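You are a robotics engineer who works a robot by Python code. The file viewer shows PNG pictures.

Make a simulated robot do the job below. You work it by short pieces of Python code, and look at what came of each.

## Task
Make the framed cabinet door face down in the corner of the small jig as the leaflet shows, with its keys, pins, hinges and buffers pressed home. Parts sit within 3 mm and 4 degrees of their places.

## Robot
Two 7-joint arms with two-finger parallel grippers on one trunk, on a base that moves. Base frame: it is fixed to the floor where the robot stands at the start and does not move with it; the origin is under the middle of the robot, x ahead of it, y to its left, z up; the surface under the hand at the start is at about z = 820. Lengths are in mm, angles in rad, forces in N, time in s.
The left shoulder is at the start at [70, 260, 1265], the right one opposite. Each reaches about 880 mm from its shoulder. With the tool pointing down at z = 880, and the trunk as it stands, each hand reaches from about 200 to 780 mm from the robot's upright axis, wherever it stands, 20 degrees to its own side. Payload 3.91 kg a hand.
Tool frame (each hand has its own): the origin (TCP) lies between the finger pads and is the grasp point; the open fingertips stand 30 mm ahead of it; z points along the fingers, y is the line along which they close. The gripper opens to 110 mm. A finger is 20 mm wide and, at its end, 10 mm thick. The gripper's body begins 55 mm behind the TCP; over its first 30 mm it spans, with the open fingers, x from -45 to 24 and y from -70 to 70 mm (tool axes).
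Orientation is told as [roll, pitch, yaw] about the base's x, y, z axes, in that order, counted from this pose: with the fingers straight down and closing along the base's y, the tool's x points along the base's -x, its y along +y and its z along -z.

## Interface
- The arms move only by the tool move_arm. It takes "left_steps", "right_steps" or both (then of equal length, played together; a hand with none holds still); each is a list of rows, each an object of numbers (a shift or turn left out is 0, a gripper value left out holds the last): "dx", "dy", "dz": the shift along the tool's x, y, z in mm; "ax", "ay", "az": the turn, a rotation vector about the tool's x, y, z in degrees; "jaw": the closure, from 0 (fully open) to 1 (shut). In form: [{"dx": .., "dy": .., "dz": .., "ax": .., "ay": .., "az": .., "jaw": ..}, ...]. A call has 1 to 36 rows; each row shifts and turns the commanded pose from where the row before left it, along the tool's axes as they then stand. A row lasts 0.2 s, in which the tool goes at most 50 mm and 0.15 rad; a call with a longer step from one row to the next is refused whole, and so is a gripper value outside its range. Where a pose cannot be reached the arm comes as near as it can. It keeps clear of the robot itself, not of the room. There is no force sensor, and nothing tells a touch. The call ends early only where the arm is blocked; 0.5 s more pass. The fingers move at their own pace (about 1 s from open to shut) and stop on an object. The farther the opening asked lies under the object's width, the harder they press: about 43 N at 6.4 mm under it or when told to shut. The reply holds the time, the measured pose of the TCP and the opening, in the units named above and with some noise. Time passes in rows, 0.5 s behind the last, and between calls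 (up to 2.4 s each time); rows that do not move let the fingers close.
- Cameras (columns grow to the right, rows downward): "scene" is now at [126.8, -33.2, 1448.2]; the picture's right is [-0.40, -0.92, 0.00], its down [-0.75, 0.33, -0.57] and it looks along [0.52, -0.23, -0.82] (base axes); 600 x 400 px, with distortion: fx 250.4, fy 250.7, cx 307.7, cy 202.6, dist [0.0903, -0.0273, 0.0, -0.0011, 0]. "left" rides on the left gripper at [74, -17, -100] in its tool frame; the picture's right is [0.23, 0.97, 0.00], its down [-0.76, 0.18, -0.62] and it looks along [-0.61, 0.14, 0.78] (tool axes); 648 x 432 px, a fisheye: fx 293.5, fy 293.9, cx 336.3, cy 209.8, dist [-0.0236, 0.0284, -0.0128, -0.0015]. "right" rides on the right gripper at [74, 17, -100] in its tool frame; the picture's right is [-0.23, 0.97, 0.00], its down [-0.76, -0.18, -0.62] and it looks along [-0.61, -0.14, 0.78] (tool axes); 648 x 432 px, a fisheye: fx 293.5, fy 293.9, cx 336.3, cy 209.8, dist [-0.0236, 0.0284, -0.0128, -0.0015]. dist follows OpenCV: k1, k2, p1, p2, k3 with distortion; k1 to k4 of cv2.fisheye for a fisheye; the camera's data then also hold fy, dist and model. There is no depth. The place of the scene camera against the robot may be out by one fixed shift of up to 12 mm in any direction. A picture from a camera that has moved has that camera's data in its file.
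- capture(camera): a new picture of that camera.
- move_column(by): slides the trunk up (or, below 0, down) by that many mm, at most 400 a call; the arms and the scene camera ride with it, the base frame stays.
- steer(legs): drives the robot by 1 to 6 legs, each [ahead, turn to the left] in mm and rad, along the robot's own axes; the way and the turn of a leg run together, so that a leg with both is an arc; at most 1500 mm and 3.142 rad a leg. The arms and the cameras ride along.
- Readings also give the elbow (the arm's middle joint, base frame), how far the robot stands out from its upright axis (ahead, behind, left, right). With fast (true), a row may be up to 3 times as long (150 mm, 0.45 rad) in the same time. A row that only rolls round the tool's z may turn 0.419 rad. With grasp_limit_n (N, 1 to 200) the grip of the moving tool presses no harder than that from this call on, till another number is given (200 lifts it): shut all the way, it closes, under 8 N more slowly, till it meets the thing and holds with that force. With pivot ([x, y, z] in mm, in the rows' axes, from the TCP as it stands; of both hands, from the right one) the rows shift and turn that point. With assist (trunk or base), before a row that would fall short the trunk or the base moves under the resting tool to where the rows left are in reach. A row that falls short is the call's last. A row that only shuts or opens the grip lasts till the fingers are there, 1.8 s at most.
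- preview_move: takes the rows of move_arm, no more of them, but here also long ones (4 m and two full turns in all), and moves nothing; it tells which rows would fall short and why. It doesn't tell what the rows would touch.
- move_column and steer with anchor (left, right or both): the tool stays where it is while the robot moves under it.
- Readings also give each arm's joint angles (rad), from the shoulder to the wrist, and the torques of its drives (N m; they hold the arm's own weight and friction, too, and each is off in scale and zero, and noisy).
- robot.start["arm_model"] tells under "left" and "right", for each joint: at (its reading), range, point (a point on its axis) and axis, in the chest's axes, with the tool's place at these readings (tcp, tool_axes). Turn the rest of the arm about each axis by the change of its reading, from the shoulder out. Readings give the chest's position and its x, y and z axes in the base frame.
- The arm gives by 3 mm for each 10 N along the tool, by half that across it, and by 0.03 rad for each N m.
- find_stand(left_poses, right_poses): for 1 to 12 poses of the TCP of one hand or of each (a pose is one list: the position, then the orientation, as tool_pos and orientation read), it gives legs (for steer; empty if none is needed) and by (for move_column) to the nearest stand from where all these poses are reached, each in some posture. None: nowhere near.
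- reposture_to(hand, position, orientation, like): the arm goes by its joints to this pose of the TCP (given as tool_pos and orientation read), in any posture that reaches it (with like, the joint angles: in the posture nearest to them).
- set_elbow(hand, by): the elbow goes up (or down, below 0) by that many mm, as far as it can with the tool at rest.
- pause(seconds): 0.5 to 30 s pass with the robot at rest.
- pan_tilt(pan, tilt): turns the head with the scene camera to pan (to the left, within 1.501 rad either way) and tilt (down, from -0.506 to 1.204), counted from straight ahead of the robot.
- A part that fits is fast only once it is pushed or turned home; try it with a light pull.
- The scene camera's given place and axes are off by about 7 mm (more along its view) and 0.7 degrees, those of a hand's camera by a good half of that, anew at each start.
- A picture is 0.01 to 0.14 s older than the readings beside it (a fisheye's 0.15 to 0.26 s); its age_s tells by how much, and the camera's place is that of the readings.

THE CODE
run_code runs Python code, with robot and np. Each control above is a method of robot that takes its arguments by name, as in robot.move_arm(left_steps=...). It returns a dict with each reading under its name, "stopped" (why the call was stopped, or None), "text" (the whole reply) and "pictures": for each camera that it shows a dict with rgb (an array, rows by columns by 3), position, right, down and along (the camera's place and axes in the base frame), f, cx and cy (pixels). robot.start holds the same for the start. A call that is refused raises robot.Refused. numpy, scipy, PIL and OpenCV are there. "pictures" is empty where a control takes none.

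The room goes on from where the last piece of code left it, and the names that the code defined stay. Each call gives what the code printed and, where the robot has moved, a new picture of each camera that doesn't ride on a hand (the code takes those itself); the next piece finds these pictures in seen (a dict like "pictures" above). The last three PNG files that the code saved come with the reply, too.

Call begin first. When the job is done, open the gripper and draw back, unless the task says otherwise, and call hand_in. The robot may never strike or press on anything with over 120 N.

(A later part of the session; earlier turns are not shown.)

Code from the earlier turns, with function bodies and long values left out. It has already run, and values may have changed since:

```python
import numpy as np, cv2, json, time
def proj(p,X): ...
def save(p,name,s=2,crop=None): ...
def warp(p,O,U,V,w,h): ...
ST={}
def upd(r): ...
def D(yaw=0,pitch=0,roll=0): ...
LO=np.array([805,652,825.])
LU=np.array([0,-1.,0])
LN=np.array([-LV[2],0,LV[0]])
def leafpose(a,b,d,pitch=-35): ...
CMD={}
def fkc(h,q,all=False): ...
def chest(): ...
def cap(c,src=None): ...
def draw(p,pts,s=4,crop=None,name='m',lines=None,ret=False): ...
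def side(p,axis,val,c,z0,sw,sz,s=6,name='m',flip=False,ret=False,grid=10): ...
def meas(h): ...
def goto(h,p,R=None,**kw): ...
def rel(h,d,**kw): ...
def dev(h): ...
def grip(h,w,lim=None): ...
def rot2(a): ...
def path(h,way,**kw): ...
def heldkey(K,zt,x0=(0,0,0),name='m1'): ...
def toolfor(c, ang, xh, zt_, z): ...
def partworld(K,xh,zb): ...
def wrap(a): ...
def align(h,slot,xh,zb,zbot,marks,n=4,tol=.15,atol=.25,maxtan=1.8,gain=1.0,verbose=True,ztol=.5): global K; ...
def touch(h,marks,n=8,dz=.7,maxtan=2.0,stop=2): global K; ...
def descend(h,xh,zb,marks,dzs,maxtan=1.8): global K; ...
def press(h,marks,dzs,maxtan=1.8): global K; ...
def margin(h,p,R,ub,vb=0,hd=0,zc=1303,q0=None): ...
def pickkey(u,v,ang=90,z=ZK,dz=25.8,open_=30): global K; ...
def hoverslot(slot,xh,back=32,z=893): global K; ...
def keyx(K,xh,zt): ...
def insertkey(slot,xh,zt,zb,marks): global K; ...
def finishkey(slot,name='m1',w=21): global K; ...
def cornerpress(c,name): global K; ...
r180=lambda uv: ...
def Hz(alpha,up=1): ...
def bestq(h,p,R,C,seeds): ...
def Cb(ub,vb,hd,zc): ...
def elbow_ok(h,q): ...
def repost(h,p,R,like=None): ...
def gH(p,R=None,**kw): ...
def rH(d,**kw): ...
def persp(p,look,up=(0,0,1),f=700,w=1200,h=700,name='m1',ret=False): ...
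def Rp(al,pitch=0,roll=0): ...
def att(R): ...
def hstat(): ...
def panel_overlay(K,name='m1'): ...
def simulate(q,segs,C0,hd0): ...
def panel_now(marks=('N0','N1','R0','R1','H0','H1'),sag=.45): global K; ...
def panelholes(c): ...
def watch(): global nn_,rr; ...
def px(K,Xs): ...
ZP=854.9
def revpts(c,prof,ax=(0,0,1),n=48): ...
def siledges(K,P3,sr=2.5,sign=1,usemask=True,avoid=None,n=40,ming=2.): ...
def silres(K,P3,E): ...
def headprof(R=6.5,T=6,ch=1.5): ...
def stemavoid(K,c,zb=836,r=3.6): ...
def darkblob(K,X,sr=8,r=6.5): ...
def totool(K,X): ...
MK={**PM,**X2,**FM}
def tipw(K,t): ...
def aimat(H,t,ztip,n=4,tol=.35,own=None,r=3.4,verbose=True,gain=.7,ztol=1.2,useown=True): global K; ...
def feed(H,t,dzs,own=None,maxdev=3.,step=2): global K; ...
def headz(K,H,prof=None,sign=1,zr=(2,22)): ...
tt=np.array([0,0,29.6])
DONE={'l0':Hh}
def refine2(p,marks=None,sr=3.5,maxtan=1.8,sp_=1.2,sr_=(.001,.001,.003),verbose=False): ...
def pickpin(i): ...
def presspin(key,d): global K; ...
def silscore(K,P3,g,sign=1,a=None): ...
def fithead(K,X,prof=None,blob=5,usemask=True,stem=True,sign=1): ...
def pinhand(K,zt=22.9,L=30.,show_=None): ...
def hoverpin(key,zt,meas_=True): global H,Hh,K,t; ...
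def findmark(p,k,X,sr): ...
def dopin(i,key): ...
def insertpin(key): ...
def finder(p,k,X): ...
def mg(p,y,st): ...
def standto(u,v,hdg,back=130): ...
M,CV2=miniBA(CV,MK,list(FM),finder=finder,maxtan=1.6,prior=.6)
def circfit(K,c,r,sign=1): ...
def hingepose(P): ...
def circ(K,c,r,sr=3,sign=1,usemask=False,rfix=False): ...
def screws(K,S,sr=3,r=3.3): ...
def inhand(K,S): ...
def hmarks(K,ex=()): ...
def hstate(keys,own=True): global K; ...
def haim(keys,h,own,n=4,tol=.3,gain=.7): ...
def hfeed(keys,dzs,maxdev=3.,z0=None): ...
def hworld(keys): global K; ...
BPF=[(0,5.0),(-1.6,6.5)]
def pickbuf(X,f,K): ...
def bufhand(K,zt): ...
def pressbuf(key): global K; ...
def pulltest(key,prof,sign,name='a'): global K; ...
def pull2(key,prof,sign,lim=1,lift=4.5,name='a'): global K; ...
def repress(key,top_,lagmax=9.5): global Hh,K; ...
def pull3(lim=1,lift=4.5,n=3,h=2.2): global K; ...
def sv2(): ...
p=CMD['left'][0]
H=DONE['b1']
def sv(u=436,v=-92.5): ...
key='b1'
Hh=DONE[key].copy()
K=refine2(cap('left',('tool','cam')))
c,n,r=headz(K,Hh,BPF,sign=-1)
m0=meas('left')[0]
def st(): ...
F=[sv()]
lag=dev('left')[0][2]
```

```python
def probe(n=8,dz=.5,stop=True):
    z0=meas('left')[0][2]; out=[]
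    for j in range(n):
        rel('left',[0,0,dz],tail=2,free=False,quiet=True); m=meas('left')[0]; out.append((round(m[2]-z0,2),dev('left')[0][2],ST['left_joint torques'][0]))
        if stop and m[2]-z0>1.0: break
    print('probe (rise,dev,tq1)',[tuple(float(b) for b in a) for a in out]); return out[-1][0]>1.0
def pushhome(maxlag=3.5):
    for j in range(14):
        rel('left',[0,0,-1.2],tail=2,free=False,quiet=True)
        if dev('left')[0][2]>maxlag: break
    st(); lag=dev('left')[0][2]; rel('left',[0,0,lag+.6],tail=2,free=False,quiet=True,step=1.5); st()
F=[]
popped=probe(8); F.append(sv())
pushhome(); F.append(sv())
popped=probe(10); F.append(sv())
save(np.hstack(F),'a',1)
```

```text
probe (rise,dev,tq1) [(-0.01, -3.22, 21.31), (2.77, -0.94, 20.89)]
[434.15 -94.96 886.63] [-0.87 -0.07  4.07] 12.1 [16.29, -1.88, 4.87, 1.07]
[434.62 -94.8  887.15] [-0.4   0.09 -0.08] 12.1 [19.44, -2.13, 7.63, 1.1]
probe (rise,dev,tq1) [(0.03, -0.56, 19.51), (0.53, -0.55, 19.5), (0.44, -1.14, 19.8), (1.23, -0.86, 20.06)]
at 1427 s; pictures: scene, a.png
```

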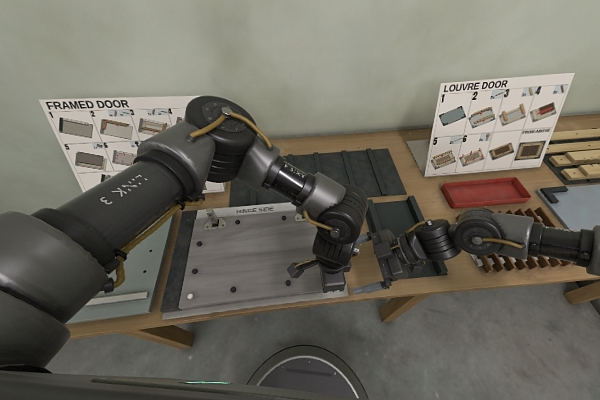

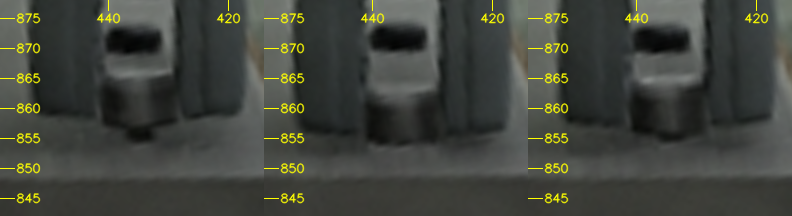

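```python
ZHOME=887.15
def liftto(h):
    m=meas('left')[0][2]; rel('left',[0,0,ZHOME+h-m],tail=2,free=False,quiet=True,step=2); print('lifted',(meas('left')[0][2]-ZHOME).round(2))
def pushhome(maxlag=3.5):
    m=meas('left')[0][2]
    if m-ZHOME>2.5: rel('left',[0,0,-(m-ZHOME-1.5)],tail=1,free=False,quiet=True,step=1.5)
    for j in range(14):
        rel('left',[0,0,-1.2],tail=2,free=False,quiet=True)
        if dev('left')[0][2]>maxlag: break
    st(); lag=dev('left')[0][2]; rel('left',[0,0,lag+.6],tail=2,free=False,quiet=True,step=1.5); st()
F=[]
for h in (7,4.2,7):
    liftto(h); F.append(sv()); pushhome(); F.append(sv()); probe(10)
save(np.vstack([np.hstack(F[0::2]),np.hstack(F[1::2])]),'a',1)
```

```text
lifted 6.48
[434.53 -94.2  886.57] [-0.5   0.7   3.75] 12.1 [16.71, -0.82, 4.49, 0.39]
[434.51 -94.21 886.57] [-0.51  0.69 -0.61] 12.1 [17.65, -1.31, 5.97, 1.12]
probe (rise,dev,tq1) [(-0.01, -1.11, 19.43), (0.01, -1.6, 18.28), (0.0, -2.1, 19.47), (0.01, -2.6, 19.61), (0.08, -3.03, 21.32), (0.07, -3.53, 21.47), (3.27, -0.84, 20.67)]
lifted 4.82
[434.26 -94.97 886.54] [-0.77 -0.07  3.68] 12.1 [16.34, -2.12, 5.76, 0.7]
[434.26 -94.97 886.76] [-0.76 -0.07 -0.38] 12.1 [18.07, -1.65, 6.82, 1.13]
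probe (rise,dev,tq1) [(0.13, -0.74, 18.7), (0.08, -1.3, 19.15), (1.6, -0.28, 20.01)]
lifted 5.72
[434.47 -95.01 886.87] [-0.55 -0.11  3.86] 12.1 [15.47, -1.48, 4.17, 1.12]
[434.99 -95.62 887.32] [-0.04 -0.73 -0.15] 12.1 [18.96, -0.89, 6.65, 0.47]
probe (rise,dev,tq1) [(0.05, -0.6, 19.64), (0.06, -1.09, 20.25), (0.03, -1.62, 20.15), (0.04, -2.11, 20.35), (1.76, -0.89, 19.35)]
at 1459 s; pictures: scene, a.png
```

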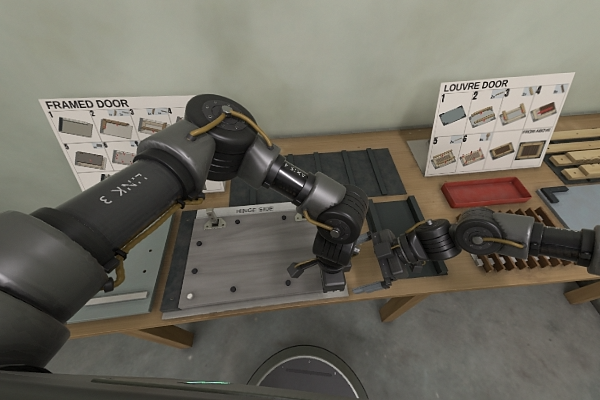

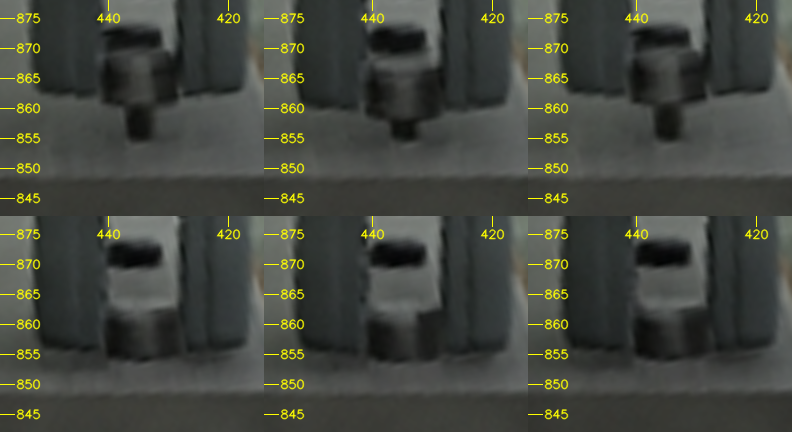

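```python
ZHOME=886.8
liftto(8.8); F=[sv()]; pushhome(5); F.append(sv())
grip('left',24,20); F.append(sv()); st(); grip('left',0,20); st()
probe(10); F.append(sv())
save(np.hstack(F),'a',1)
```

```text
lifted 7.58
[433.89 -95.37 885.01] [-1.13 -0.47  5.4 ] 12.1 [14.66, -1.27, 4.02, 0.61]
[433.79 -94.47 885.99] [-1.23  0.43  0.38] 12.0 [19.3, 0.06, 6.18, 1.02]
left width 23.7
[436.26 -94.   884.89] [ 1.23  0.9  -0.71] 23.7 [18.24, -2.51, 7.04, 1.57]
left width 11.9
[435.09 -94.78 885.12] [ 0.07  0.12 -0.49] 11.9 [19.16, -2.51, 7.34, 1.28]
probe (rise,dev,tq1) [(0.02, -0.97, 19.26), (0.56, -0.93, 19.69), (0.66, -1.33, 19.19), (1.69, -0.8, 19.53)]
at 1474 s; pictures: scene, a.png
```

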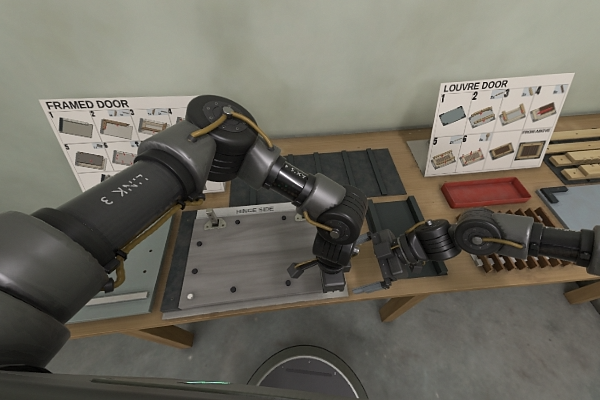

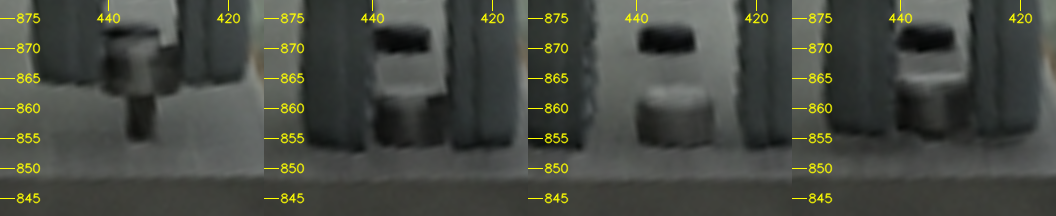

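```python
ZHOME=885.1
def sv(u=436,v=-92.5,z=864): 
    k=cap('right',('tool','cam')); return side(k,'v',v,u,z,40,40,7,None,ret=True,grid=20)
liftto(14); upd(robot.pause(seconds=1)); F=[sv()]; st()
for dz in (2.5,2,1.5,1.5):
    rel('left',[0,0,-dz],tail=2,free=False,quiet=True,step=1.5); st(); F.append(sv())
    if dev('left')[0][2]>1.6: break
save(np.hstack(F),'a',1)
```

```text
lifted 13.76
[434.73 -93.54 898.8 ] [-0.3   1.36 -1.1 ] 11.9 [19.57, -2.09, 7.38, 1.82]
[434.81 -93.74 897.15] [-0.21  1.16 -0.25] 11.9 [18.63, -1.98, 6.95, 1.98]
[435.48 -93.96 894.83] [ 0.46  0.94 -0.57] 11.9 [18.47, -2.01, 7.63, 1.54]
[434.42 -93.23 893.61] [-0.61  1.67 -0.29] 11.9 [18.81, -2.92, 7.39, 1.44]
[434.92 -94.04 891.67] [-0.11  0.86 -0.73] 11.9 [19.37, -1.81, 7.39, 1.91]
at 1480 s; pictures: scene, a.png
```

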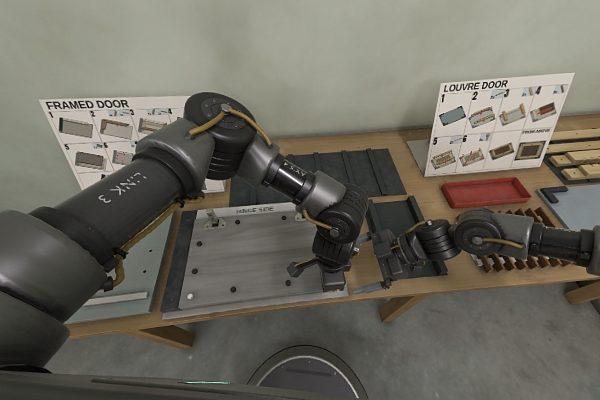

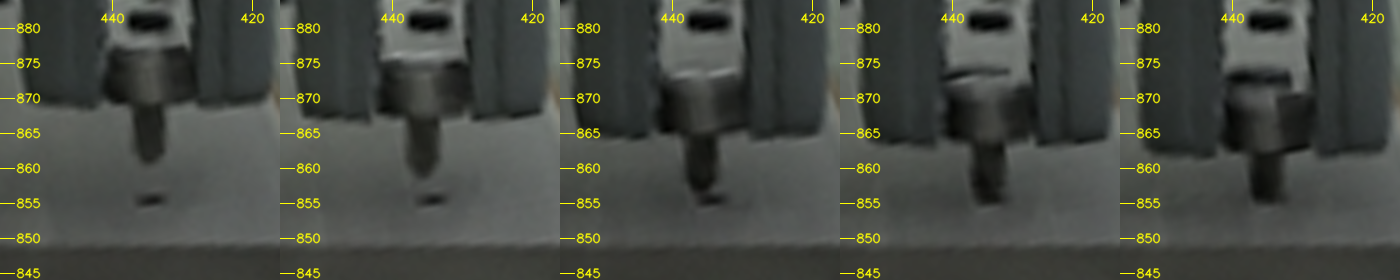

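```python
rel('left',[0,0,-1.2],tail=2,free=False,quiet=True); st(); F=[sv()]
grip('left',17,20); F.append(sv()); upd(robot.pause(seconds=1)); F.append(sv())
save(np.hstack(F),'a',1)
```

```text
[435.85 -94.51 890.04] [ 0.82  0.39 -1.16] 11.9 [19.77, -1.65, 7.24, 1.92]
left width 16.9
at 1482 s; pictures: scene, a.png
```

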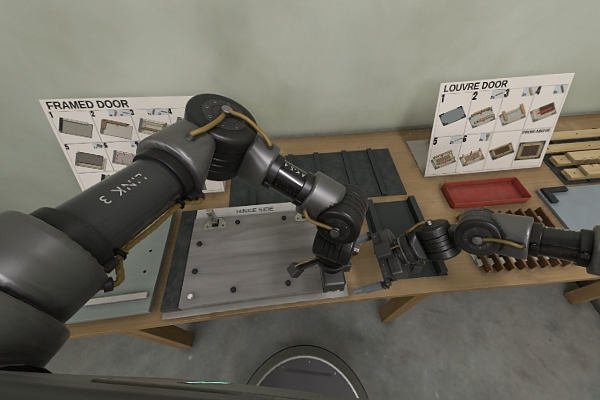

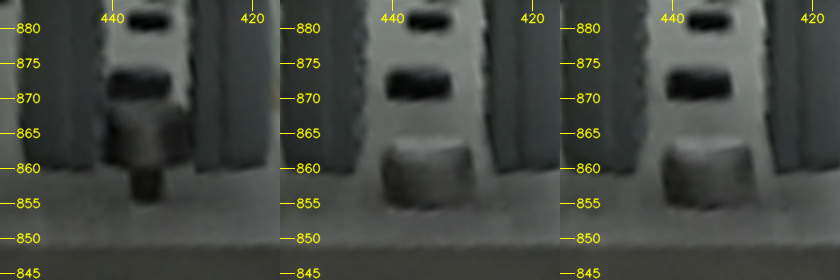

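```python
grip('left',32,20); rel('left',[0,0,25],free=False,quiet=True,step=10)
path('right',[((451,-190,950),D(-270,-45),15),((450,-380,1020),D(-220))])
p=CMD['left'][0]
path('left',[((p[0],p[1]+30,960),D(-90)),((520,200,1000),D(-60)),((600,400,1010),D(0))],jaw=110,quiet=True)
for R,p in [(D(0,-30),(700,400,1000)),(D(0,30),(700,400,1000))]:
    print(R.round(2).tolist()); path('left',[(p,R)],dry=True)
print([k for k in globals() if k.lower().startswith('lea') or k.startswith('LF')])
```

```text
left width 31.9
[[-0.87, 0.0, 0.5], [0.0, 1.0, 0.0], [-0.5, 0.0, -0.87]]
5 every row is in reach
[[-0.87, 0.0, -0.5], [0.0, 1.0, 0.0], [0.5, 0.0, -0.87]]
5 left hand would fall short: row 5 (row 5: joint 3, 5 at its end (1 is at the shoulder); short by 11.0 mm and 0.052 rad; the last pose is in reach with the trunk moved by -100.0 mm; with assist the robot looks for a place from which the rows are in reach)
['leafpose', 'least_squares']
at 1492 s; pictures: scene
```

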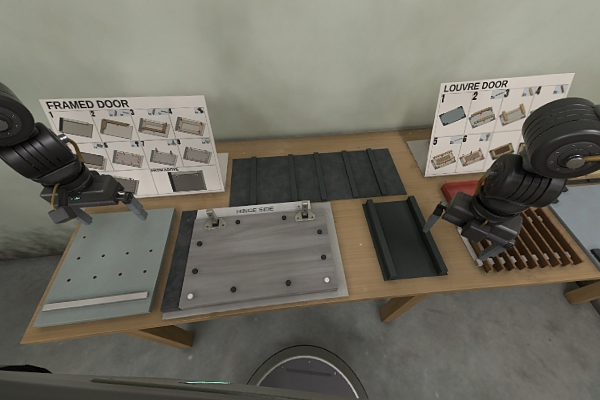

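```python
goto('left',(720,450,990),D(0,-30),tail=2)
K=cap('left'); print(K['position']); LV=[K]
persp(K,(860,450,950),f=900,w=1500,h=1000,name='a')
```

```text
[ 600.15987335  435.80371913 1041.68245317]
at 1494 s; pictures: scene, a.png
```

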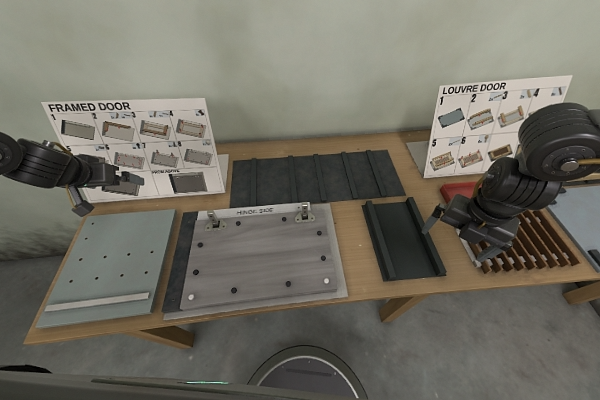

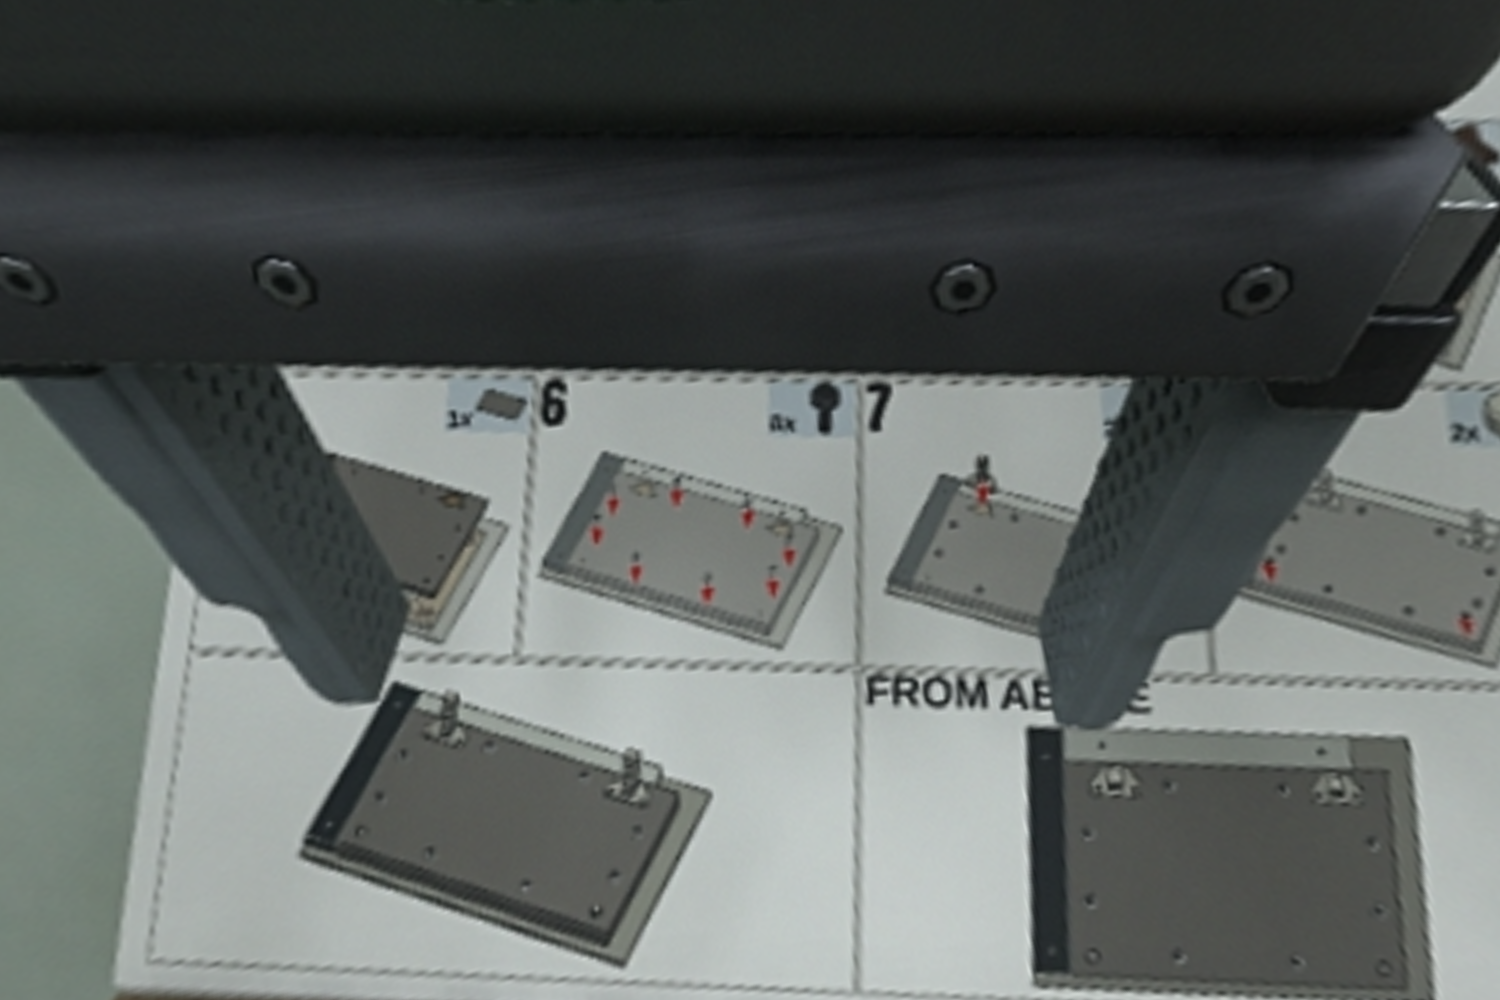

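```python
print(LO,LU,LV,LN)
def leafview(K,a,b,w,h,s=7,name=None):
    im=warp(K,LO+(a-w/2)*LU+(b+h/2)*LV,LU/s,-LV/s,int(w*s),int(h*s))
    if name: save(im,name,1)
    return im
leafview(K,260,190,560,400,2,'a')
```

```text
[805. 652. 825.] [ 0. -1.  0.] [{'position': array([ 600.15987335,  435.80371913, 1041.68245317]), 'right': array([-0.19156051,  0.97518577, -0.11098327]), 'down': array([0.34161435, 0.17225384, 0.92392004]), 'along': array([ 0.92011097,  0.13907312, -0.36613449]), 'f': 293.5, 'cx': 336.3, 'cy': 209.8, 'fy': 293.9, 'dist': array([-0.0236,  0.0284, -0.0128, -0.0015]), 'model': 'fisheye', 'age_s': 0.214, 'rgb': array([[[1, 1, 1],
        [0, 0, 0],
        [0, 0, 0],
        ...,
        [0, 0, 0],
        [0, 0, 0],
        [0, 1, 0]],

       [[1, 0, 1],
        [0, 0, 0],
        [0, 0, 0],
        ...,
        [0, 0, 0],
        [0, 0, 0],
        [0, 0, 0]],

       [[0, 1, 1],
        [0, 0, 0],
        [0, 0, 0],
        ...,
        [0, 1, 0],
        [0, 0, 0],
        [0, 0, 0]],

       ...,

       [[2, 1, 1],
        [0, 0, 0],
        [0, 0, 0],
        ...,
        [0, 0, 0],
        [0, 0, 0],
        [1, 0, 1]],

       [[1, 0, 0],
        [1, 1, 0],
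        [0, 0, 0],
        ...,
        [1, 1, 0],
        [0, 0, 0],
        [1, 0, 0]],

       [[0, 0, 0],
        [0, 0, 0],
        [0, 0, 0],
        ...,
        [0, 1, 0],
        [0, 1, 0],
        [1, 1, 0]]], shape=(432, 648, 3), dtype=uint8), 'tp': array([720.0319274 , 448.52771768, 990.5       ]), 'tR': array([[-0.86431979, -0.00100588,  0.50294164],
       [ 0.        ,  0.999998  ,  0.002     ],
       [-0.50294265,  0.00172864, -0.86431806]]), 'hand': 'left', 'cmd': (array([720.05333321, 449.70535258, 990.30837243]), array([[-0.8657493 ,  0.00021324,  0.50047787],
       [ 0.00036587,  0.99999991,  0.00020681],
       [-0.50047779,  0.00036215, -0.8657493 ]])), 'q': array([ 1.545,  1.288, -2.009,  1.672, -0.651, -0.326,  2.059]), 'chest': (array([  86.57828946,    0.22314645, 1344.3       ]), array([[ 0.9793675 ,  0.20212385, -0.00009323],
       [-0.20212385,  0.9793675 , -0.00003616],
       [ 0.0001    ,  0.0001    ,  1.        ]])), 'w': 109.4, 'raw': {'position': array([ 605.86683631,  431.49093462, 1039.5       ]), 'right': array([-0.19716223,  0.97401744, -0.1118    ]), 'down': array([0.34439777, 0.17562453, 0.9222    ]), 'along': array([ 0.91788864,  0.14332165, -0.3701    ])}, 'T': (array([720.02833616, 449.18564056, 990.18661405]), array([[-0.86476511, -0.00067453,  0.50217611],
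       [ 0.00014153,  0.99999873,  0.00158693],
       [-0.50217654,  0.00144339, -0.86476392]]))}] [-0.83957016  0.          0.54325128]
Traceback (most recent call last):
  File "code206", line 6, in <module>
    leafview(K,260,190,560,400,2,'a')
    ~~~~~~~~^^^^^^^^^^^^^^^^^^^^^^^^^
  File "code206", line 3, in leafview
    im=warp(K,LO+(a-w/2)*LU+(b+h/2)*LV,LU/s,-LV/s,int(w*s),int(h*s))
                            ~~~~~~~^~~
TypeError: can't multiply sequence by non-int of type 'float'
at 1494 s; pictures: none, as the robot has not moved
```

```python
LV=np.array([0.54325128,0,0.83957016])
leafview(K,220,150,480,320,2.5,'a')
for a,b in [(65,150),(330,150)]:
    p,R=leafpose(a,b,165); print(p.round(0)); path('left',[(p,R)],dry=True)
```

```text
[ 866.  589. 1001.]
6 every row is in reach
[ 866.  324. 1001.]
5 every row is in reach
at 1494 s; pictures: scene, a.png
```

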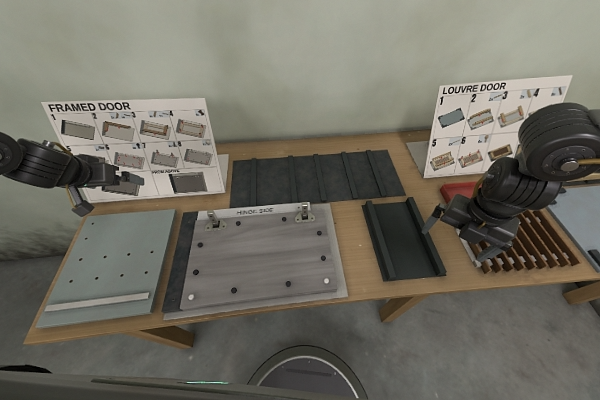

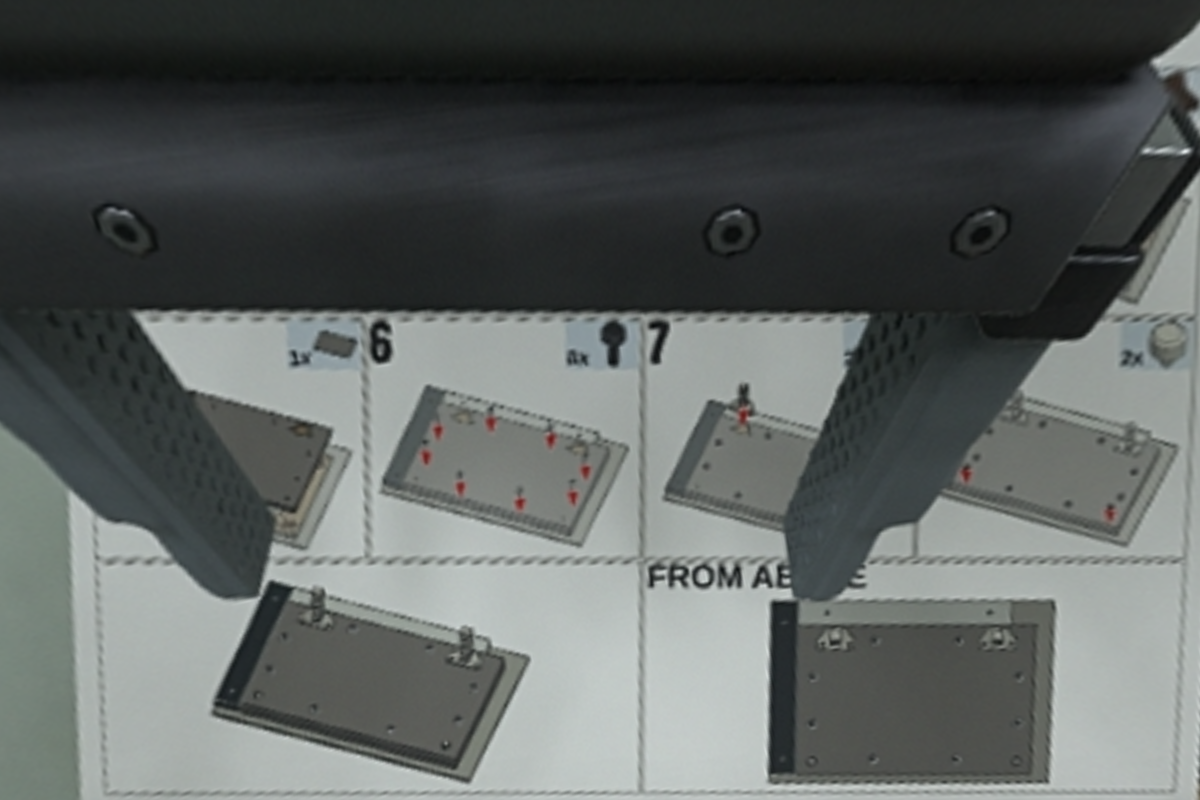

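```python
ims=[]
for a,b in [(75,140),(395,140)]:
    p,R=leafpose(a,b,185); p0=CMD['left'][0]
    path('left',[(p+45*LN,R),(p,R,15)],tail=2,quiet=True); k=cap('left'); ims.append(leafview(k,a,b-12,125,110,6.4))
    goto('left',p+45*LN,R,quiet=True)
save(np.hstack(ims),'a',1)
```

```text
at 1501 s; pictures: scene, a.png
```

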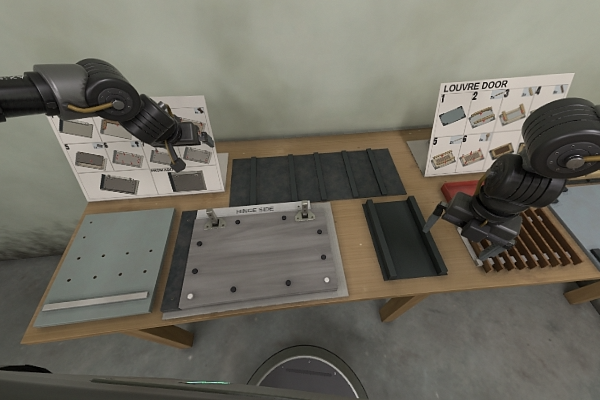

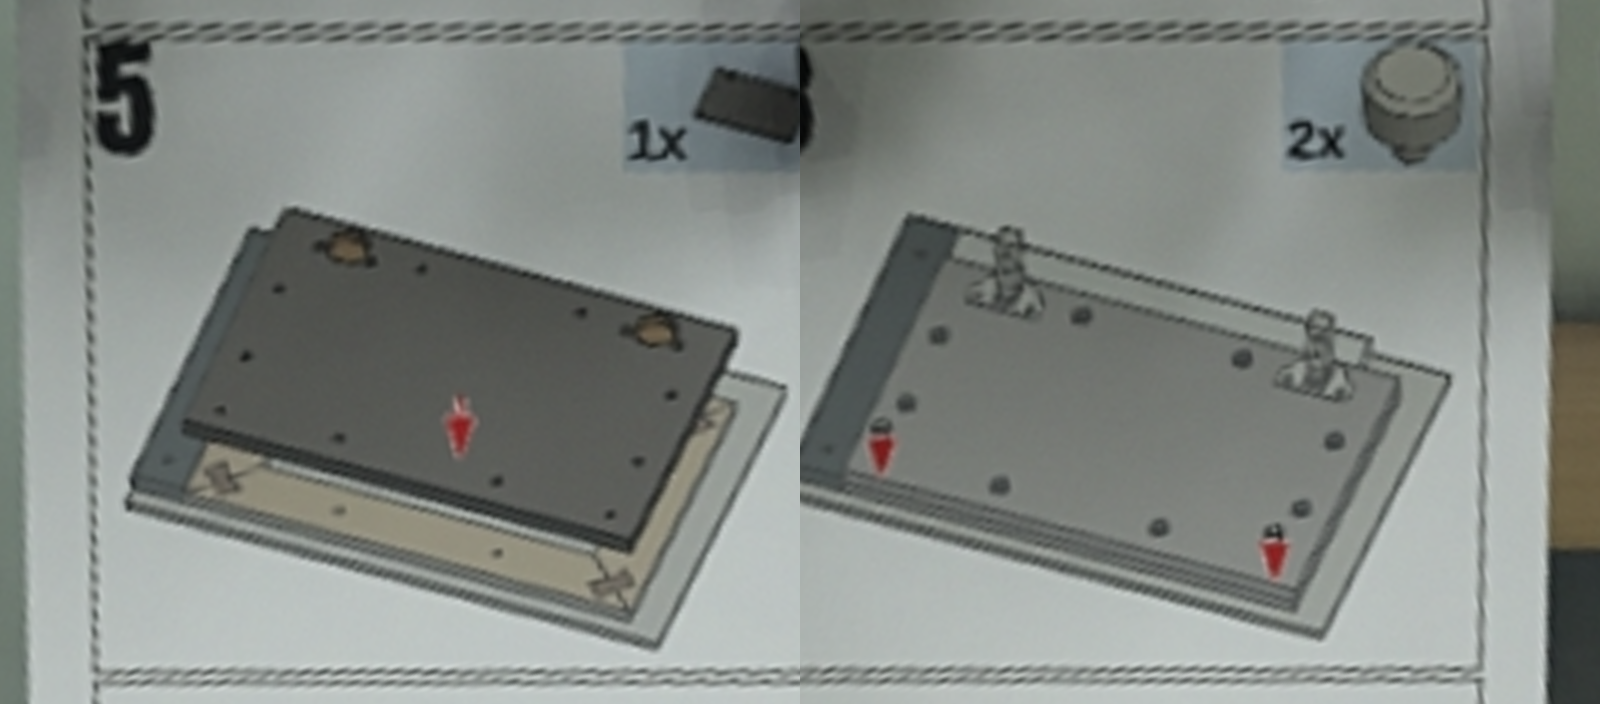

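```python
path('left',[((700,380,1010),D(0,-15)),((600,380,1010),D(-20))],quiet=True)
ims=[]
for K_,c in [(CV2[1],(641.64,-55.96)),(CV2[3],(641.62,213.44)),(CV2[2],(641.64,-55.96)),(CV2[2],(641.62,213.44))]:
    uv=proj(K_,np.r_[c,850]); x0,y0=int(uv[0])-40,int(uv[1])-40
    q=dict(K_); q['rgb']=np.clip(K_['rgb'].astype(float)*2.0,0,255).astype(np.uint8)
    a=draw(q,[],5,(x0,y0,x0+80,y0+80),None,ret=True)
    b=draw(q,[],5,(x0,y0,x0+80,y0+80),None,ret=True,lines=[revpts(np.r_[c,z],[(0,17.55)]) for z in (855.2,840.2)])
    ims.append(np.vstack([a,b])); print(K_['position'].round(0))
save(np.hstack(ims),'a',1)
```

```text
[ 568.  -67. 1019.]
[ 568.  200. 1021.]
[ 564.   66. 1045.]
[ 564.   66. 1045.]
at 1503 s; pictures: scene, a.png
```

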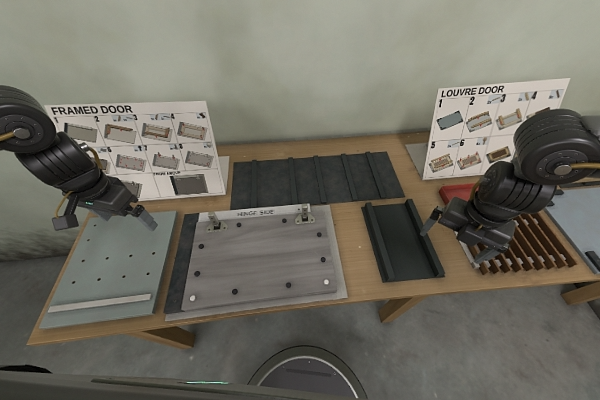

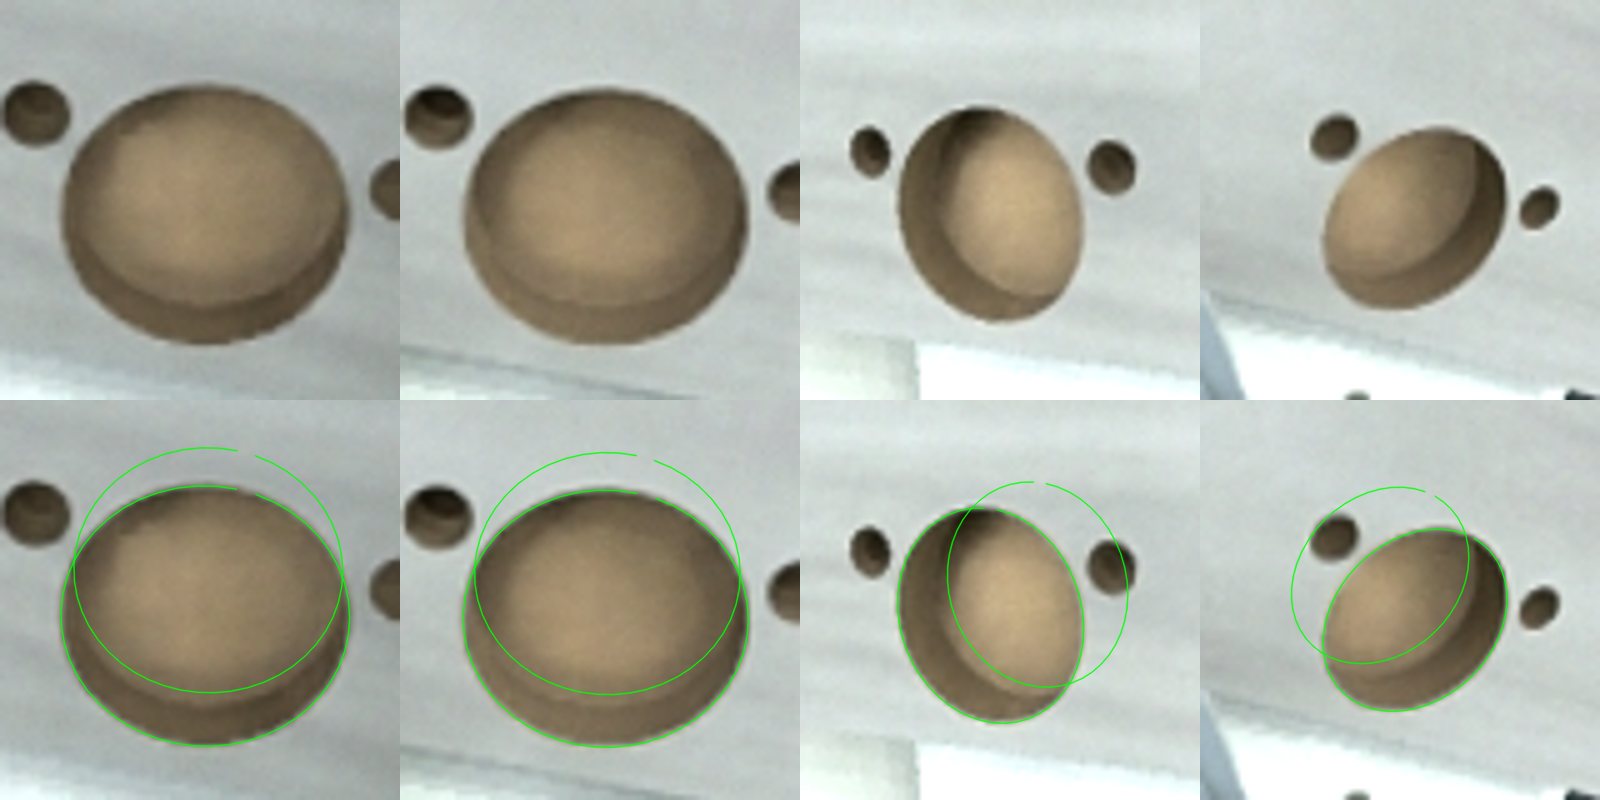

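```python
path('left',[((560,200,1000),D(-120)),((600,0,985),D(-180)),((646,-56,965),D(-180))],jaw=50,tail=3,quiet=True); grip('left',50,20)
Hh=np.array([646.2,-55.95,ZP])
SA2=np.array([[632.3,-33.5,856.8],[632.4,-78.5,856.8]])
def rock(off,lim=3,name='a'):
    aimat(Hh+[0,off,0],tt,911,own='x',useown=False,tol=.6,n=2,ztol=1.5,verbose=False)
    k0=cap('left',('tool','cam')); grip('left',0,lim); 
    for i in range(3): upd(robot.pause(seconds=.6)); print(ST['left_grip_width'],end=' ')
    k1=cap('left',('tool','cam')); print(k0['T'][0].round(2),k1['T'][0].round(2)); grip('left',50,20); k2=cap('left',('tool','cam'))
    return [k0,k1,k2]
RK=rock(-7)
save(np.hstack([draw(k,[],5,(270,110,380,230),None,ret=True) for k in RK]),'a',1)
```

```text
left width 50.6
left width 18.0
18.0 18.0 18.1 [646.28 -64.69 941.2 ] [646.84 -62.79 940.51]
left width 49.9
at 1518 s; pictures: scene, a.png
```

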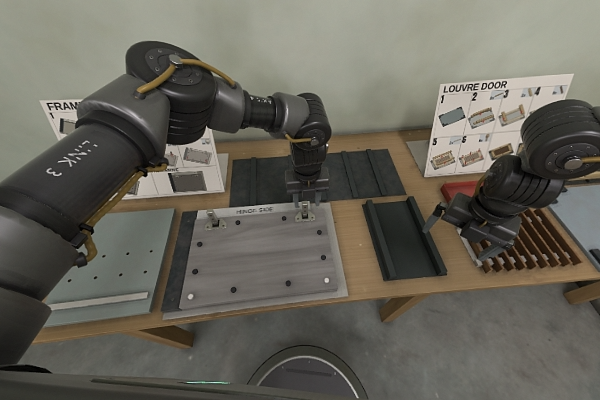

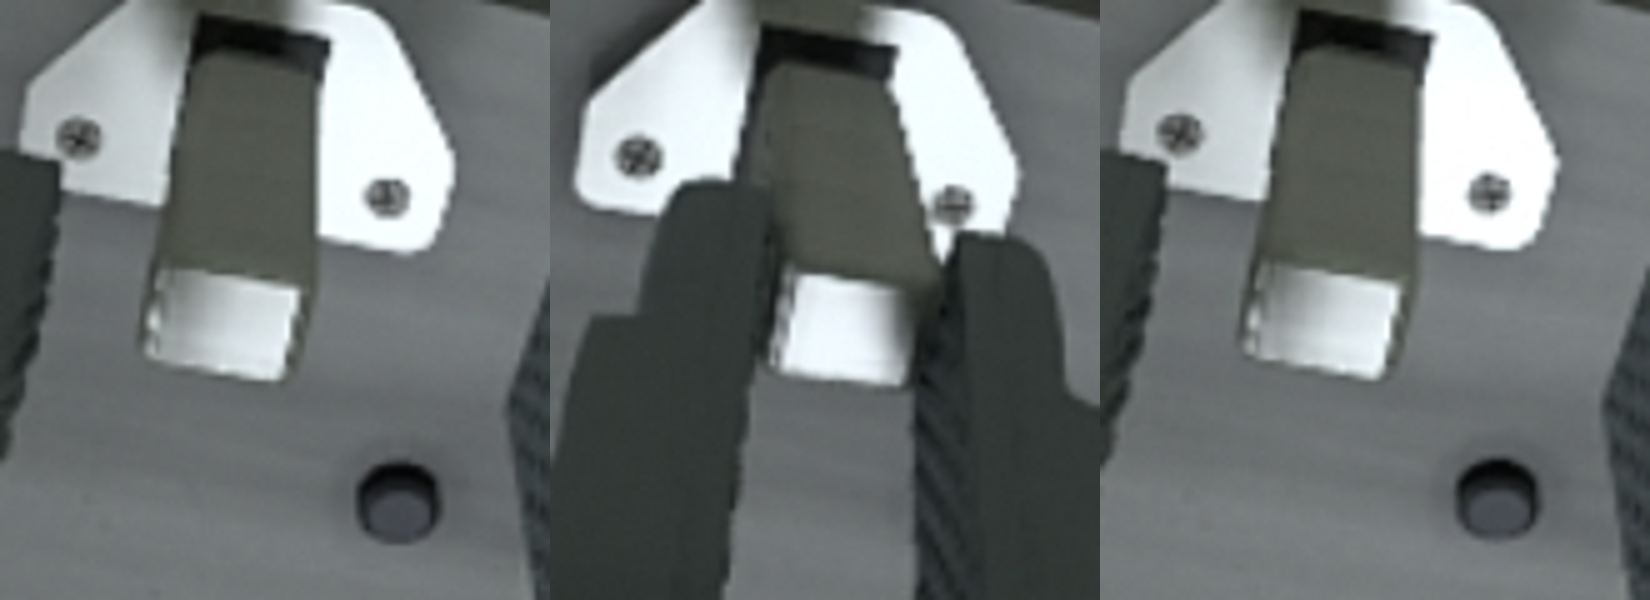

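```python
def marks_state():
    global K
    K=refine2(cap('left',('tool','cam')),{k:v for k,v in MK.items()},sp_=1.5); return K
Hc=np.array([641.6,-55.95,ZP])
aimat(Hc,tt,911,own='x',useown=False,tol=.8,n=2,ztol=1.5,verbose=False)
grip('left',26,60)
aimat(Hc,tt,862,own='x',useown=False,tol=.5,n=3,ztol=1.2)
draw(K,[],3,(200,30,470,260),'b')
z0=None; log=[]
for dz in [0,3,2,2,3,3,3,3,3,2.5]:
    if dz: rel('left',[0,0,-dz],free=False,quiet=True,tail=2,step=1.5)
    marks_state(); w=tipw(K,tt); lag=K['T'][0][2]-CMD['left'][0][2]; z0=lag if z0 is None else z0
    print(dz,'tip',(w-Hc).round(2),'lag',round(lag-z0,2),K['nmarks'],ST['left_joint torques'][:6],ST['left_grip_width'])
    if lag-z0>19: break
lagA=lag-z0
draw(K,[],3,(200,30,470,260),'a')
```

```text
left width 25.7
 marks 4 tip [642.05 -55.71 911.12] own None None err [ -0.45  -0.24 -49.12]
 marks 3 tip [641.67 -55.32 867.  ] own None None err [-0.07 -0.63 -5.  ]
 marks 3 tip [641.52 -55.31 863.07] own None None err [ 0.08 -0.64 -1.07]
 marks 3 tip [641.83 -55.41 863.04] own None None err [-0.23 -0.54 -1.04]
0 tip [0.24 0.54 8.15] lag 0.0 3 [23.79, -1.45, 6.66, -0.5, 0.02, 0.07] 25.7
3 tip [0.25 0.13 5.54] lag 0.39 3 [24.56, -1.04, 6.44, -0.26, 0.02, 0.04] 25.7
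2 tip [-0.54 -0.09  3.14] lag -0.01 3 [23.81, -1.21, 6.24, -0.8, 0.06, 0.09] 25.7
2 tip [-0.28 -0.12  2.34] lag 1.19 3 [22.69, -1.3, 6.54, -0.07, 0.37, -0.09] 25.7
3 tip [-0.26 -0.14  2.28] lag 4.13 3 [20.02, -1.52, 5.18, -0.43, 0.94, 0.03] 25.7
3 tip [-0.23 -0.18  2.32] lag 7.17 3 [17.54, -1.7, 5.06, 0.0, 1.17, -0.03] 25.7
3 tip [-0.21 -0.19  2.38] lag 10.23 3 [13.99, -1.47, 3.05, 0.94, 0.86, 0.15] 25.7
3 tip [-0.24 -0.21  2.26] lag 13.11 3 [10.18, -1.24, 2.43, 1.06, 1.08, 0.14] 25.7
3 tip [-0.23 -0.24  2.23] lag 16.08 3 [7.36, -1.38, 1.42, 1.36, 1.28, -0.1] 25.7
2.5 tip [-0.22 -0.28  2.27] lag 18.63 3 [6.7, -0.86, 0.48, 0.02, 1.6, -0.49] 25.7
at 1531 s; pictures: scene, b.png, a.png
```

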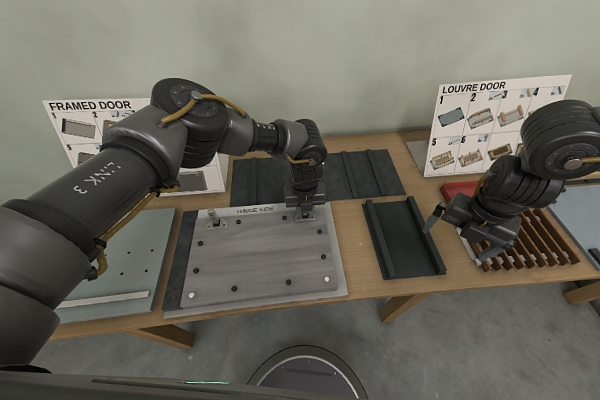

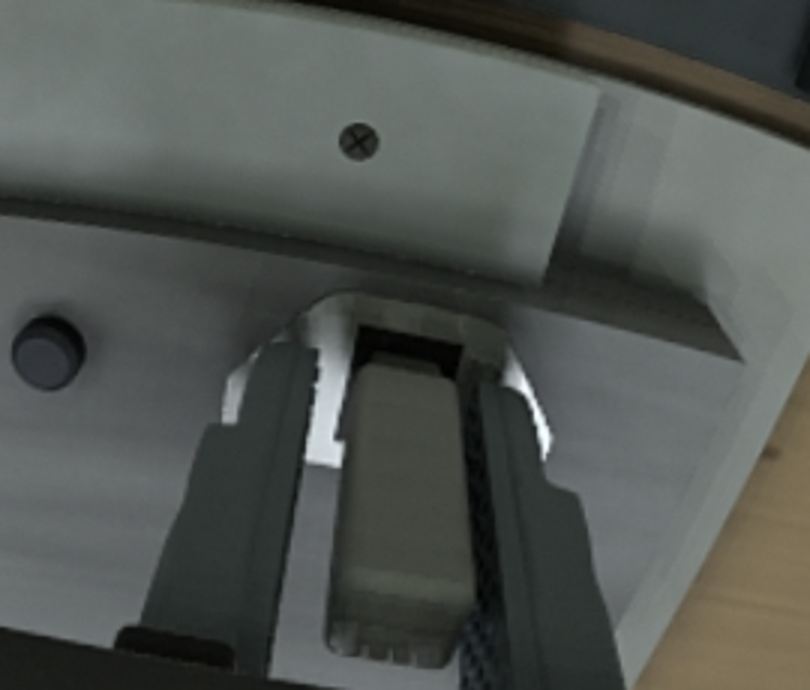

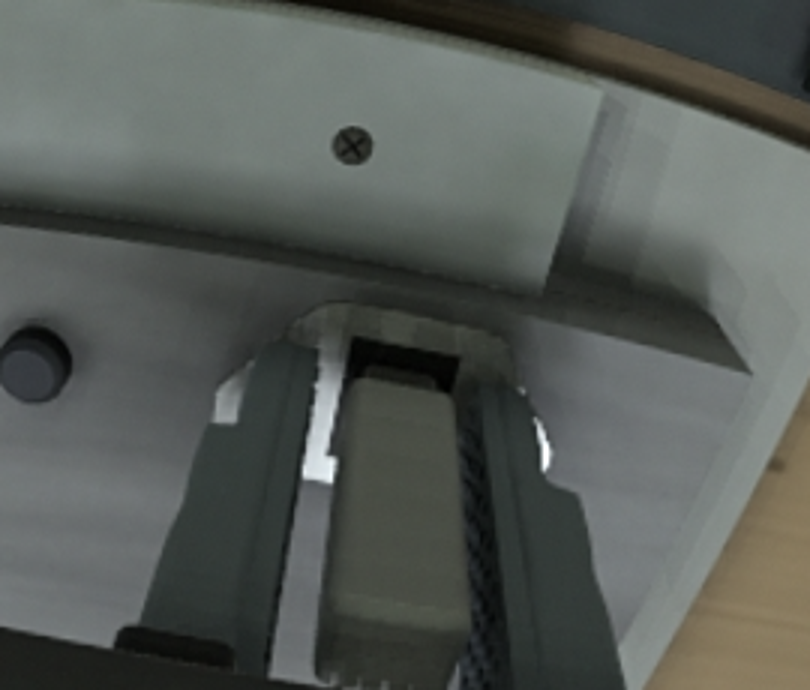

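```python
q=np.array(ST['left_joint angles']); C=chest()
J=np.array([(C[1]@(fkc('left',q+1e-4*np.eye(7)[i])[0]-fkc('left',q)[0]))/1e-4/1000 for i in range(7)]); print(J[:,2].round(3))
dt=np.array(ST['left_joint torques'][:6])-np.array([24,-1.2,6.4,-.5,.03,.07]); print(dt.round(2),np.linalg.lstsq(J[:6],dt,rcond=None)[0].round(1))
rel('left',[0,0,lagA+8],free=False,quiet=True,tail=1,step=5); grip('left',50,20)
rel('left',[0,0,45],free=False,quiet=True,tail=1,step=15)
RK=rock(-4.5,1.5)
save(np.hstack([draw(k,[],5,(270,110,380,230),None,ret=True) for k in RK]),'a',1)
```

```text
[ 0.49  -0.029  0.189 -0.042  0.    -0.001  0.   ]
[-17.3    0.34  -5.92   0.52   1.57  -0.56] [  4.4  -4.8 -40.1]
left width 49.4
left width 22.1
22.1 22.1 22.1 [645.55 -61.11 939.46] [645.95 -59.82 938.59]
left width 50.4
at 1546 s; pictures: scene, a.png
```

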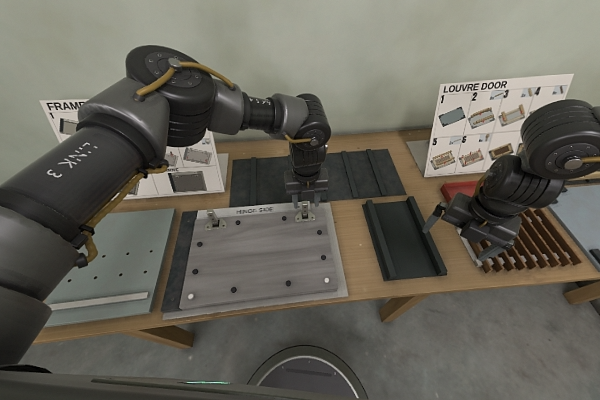

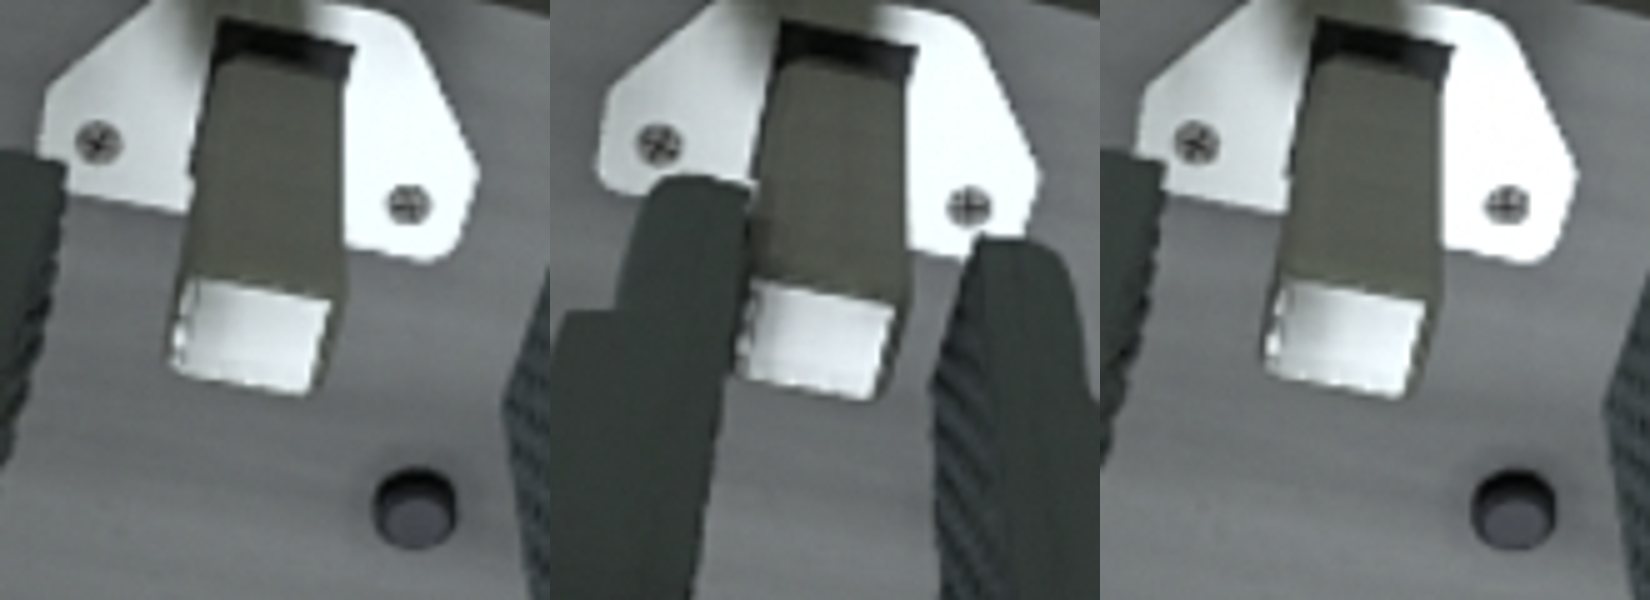

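```python
RK=rock(-7,3)
save(np.hstack([draw(k,[],5,(270,110,380,230),None,ret=True) for k in RK]),'a',1)
```

```text
left width 18.0
17.8 17.8 17.8 [645.22 -62.03 940.24] [645.45 -62.35 940.33]
left width 49.5
at 1553 s; pictures: scene, a.png
```

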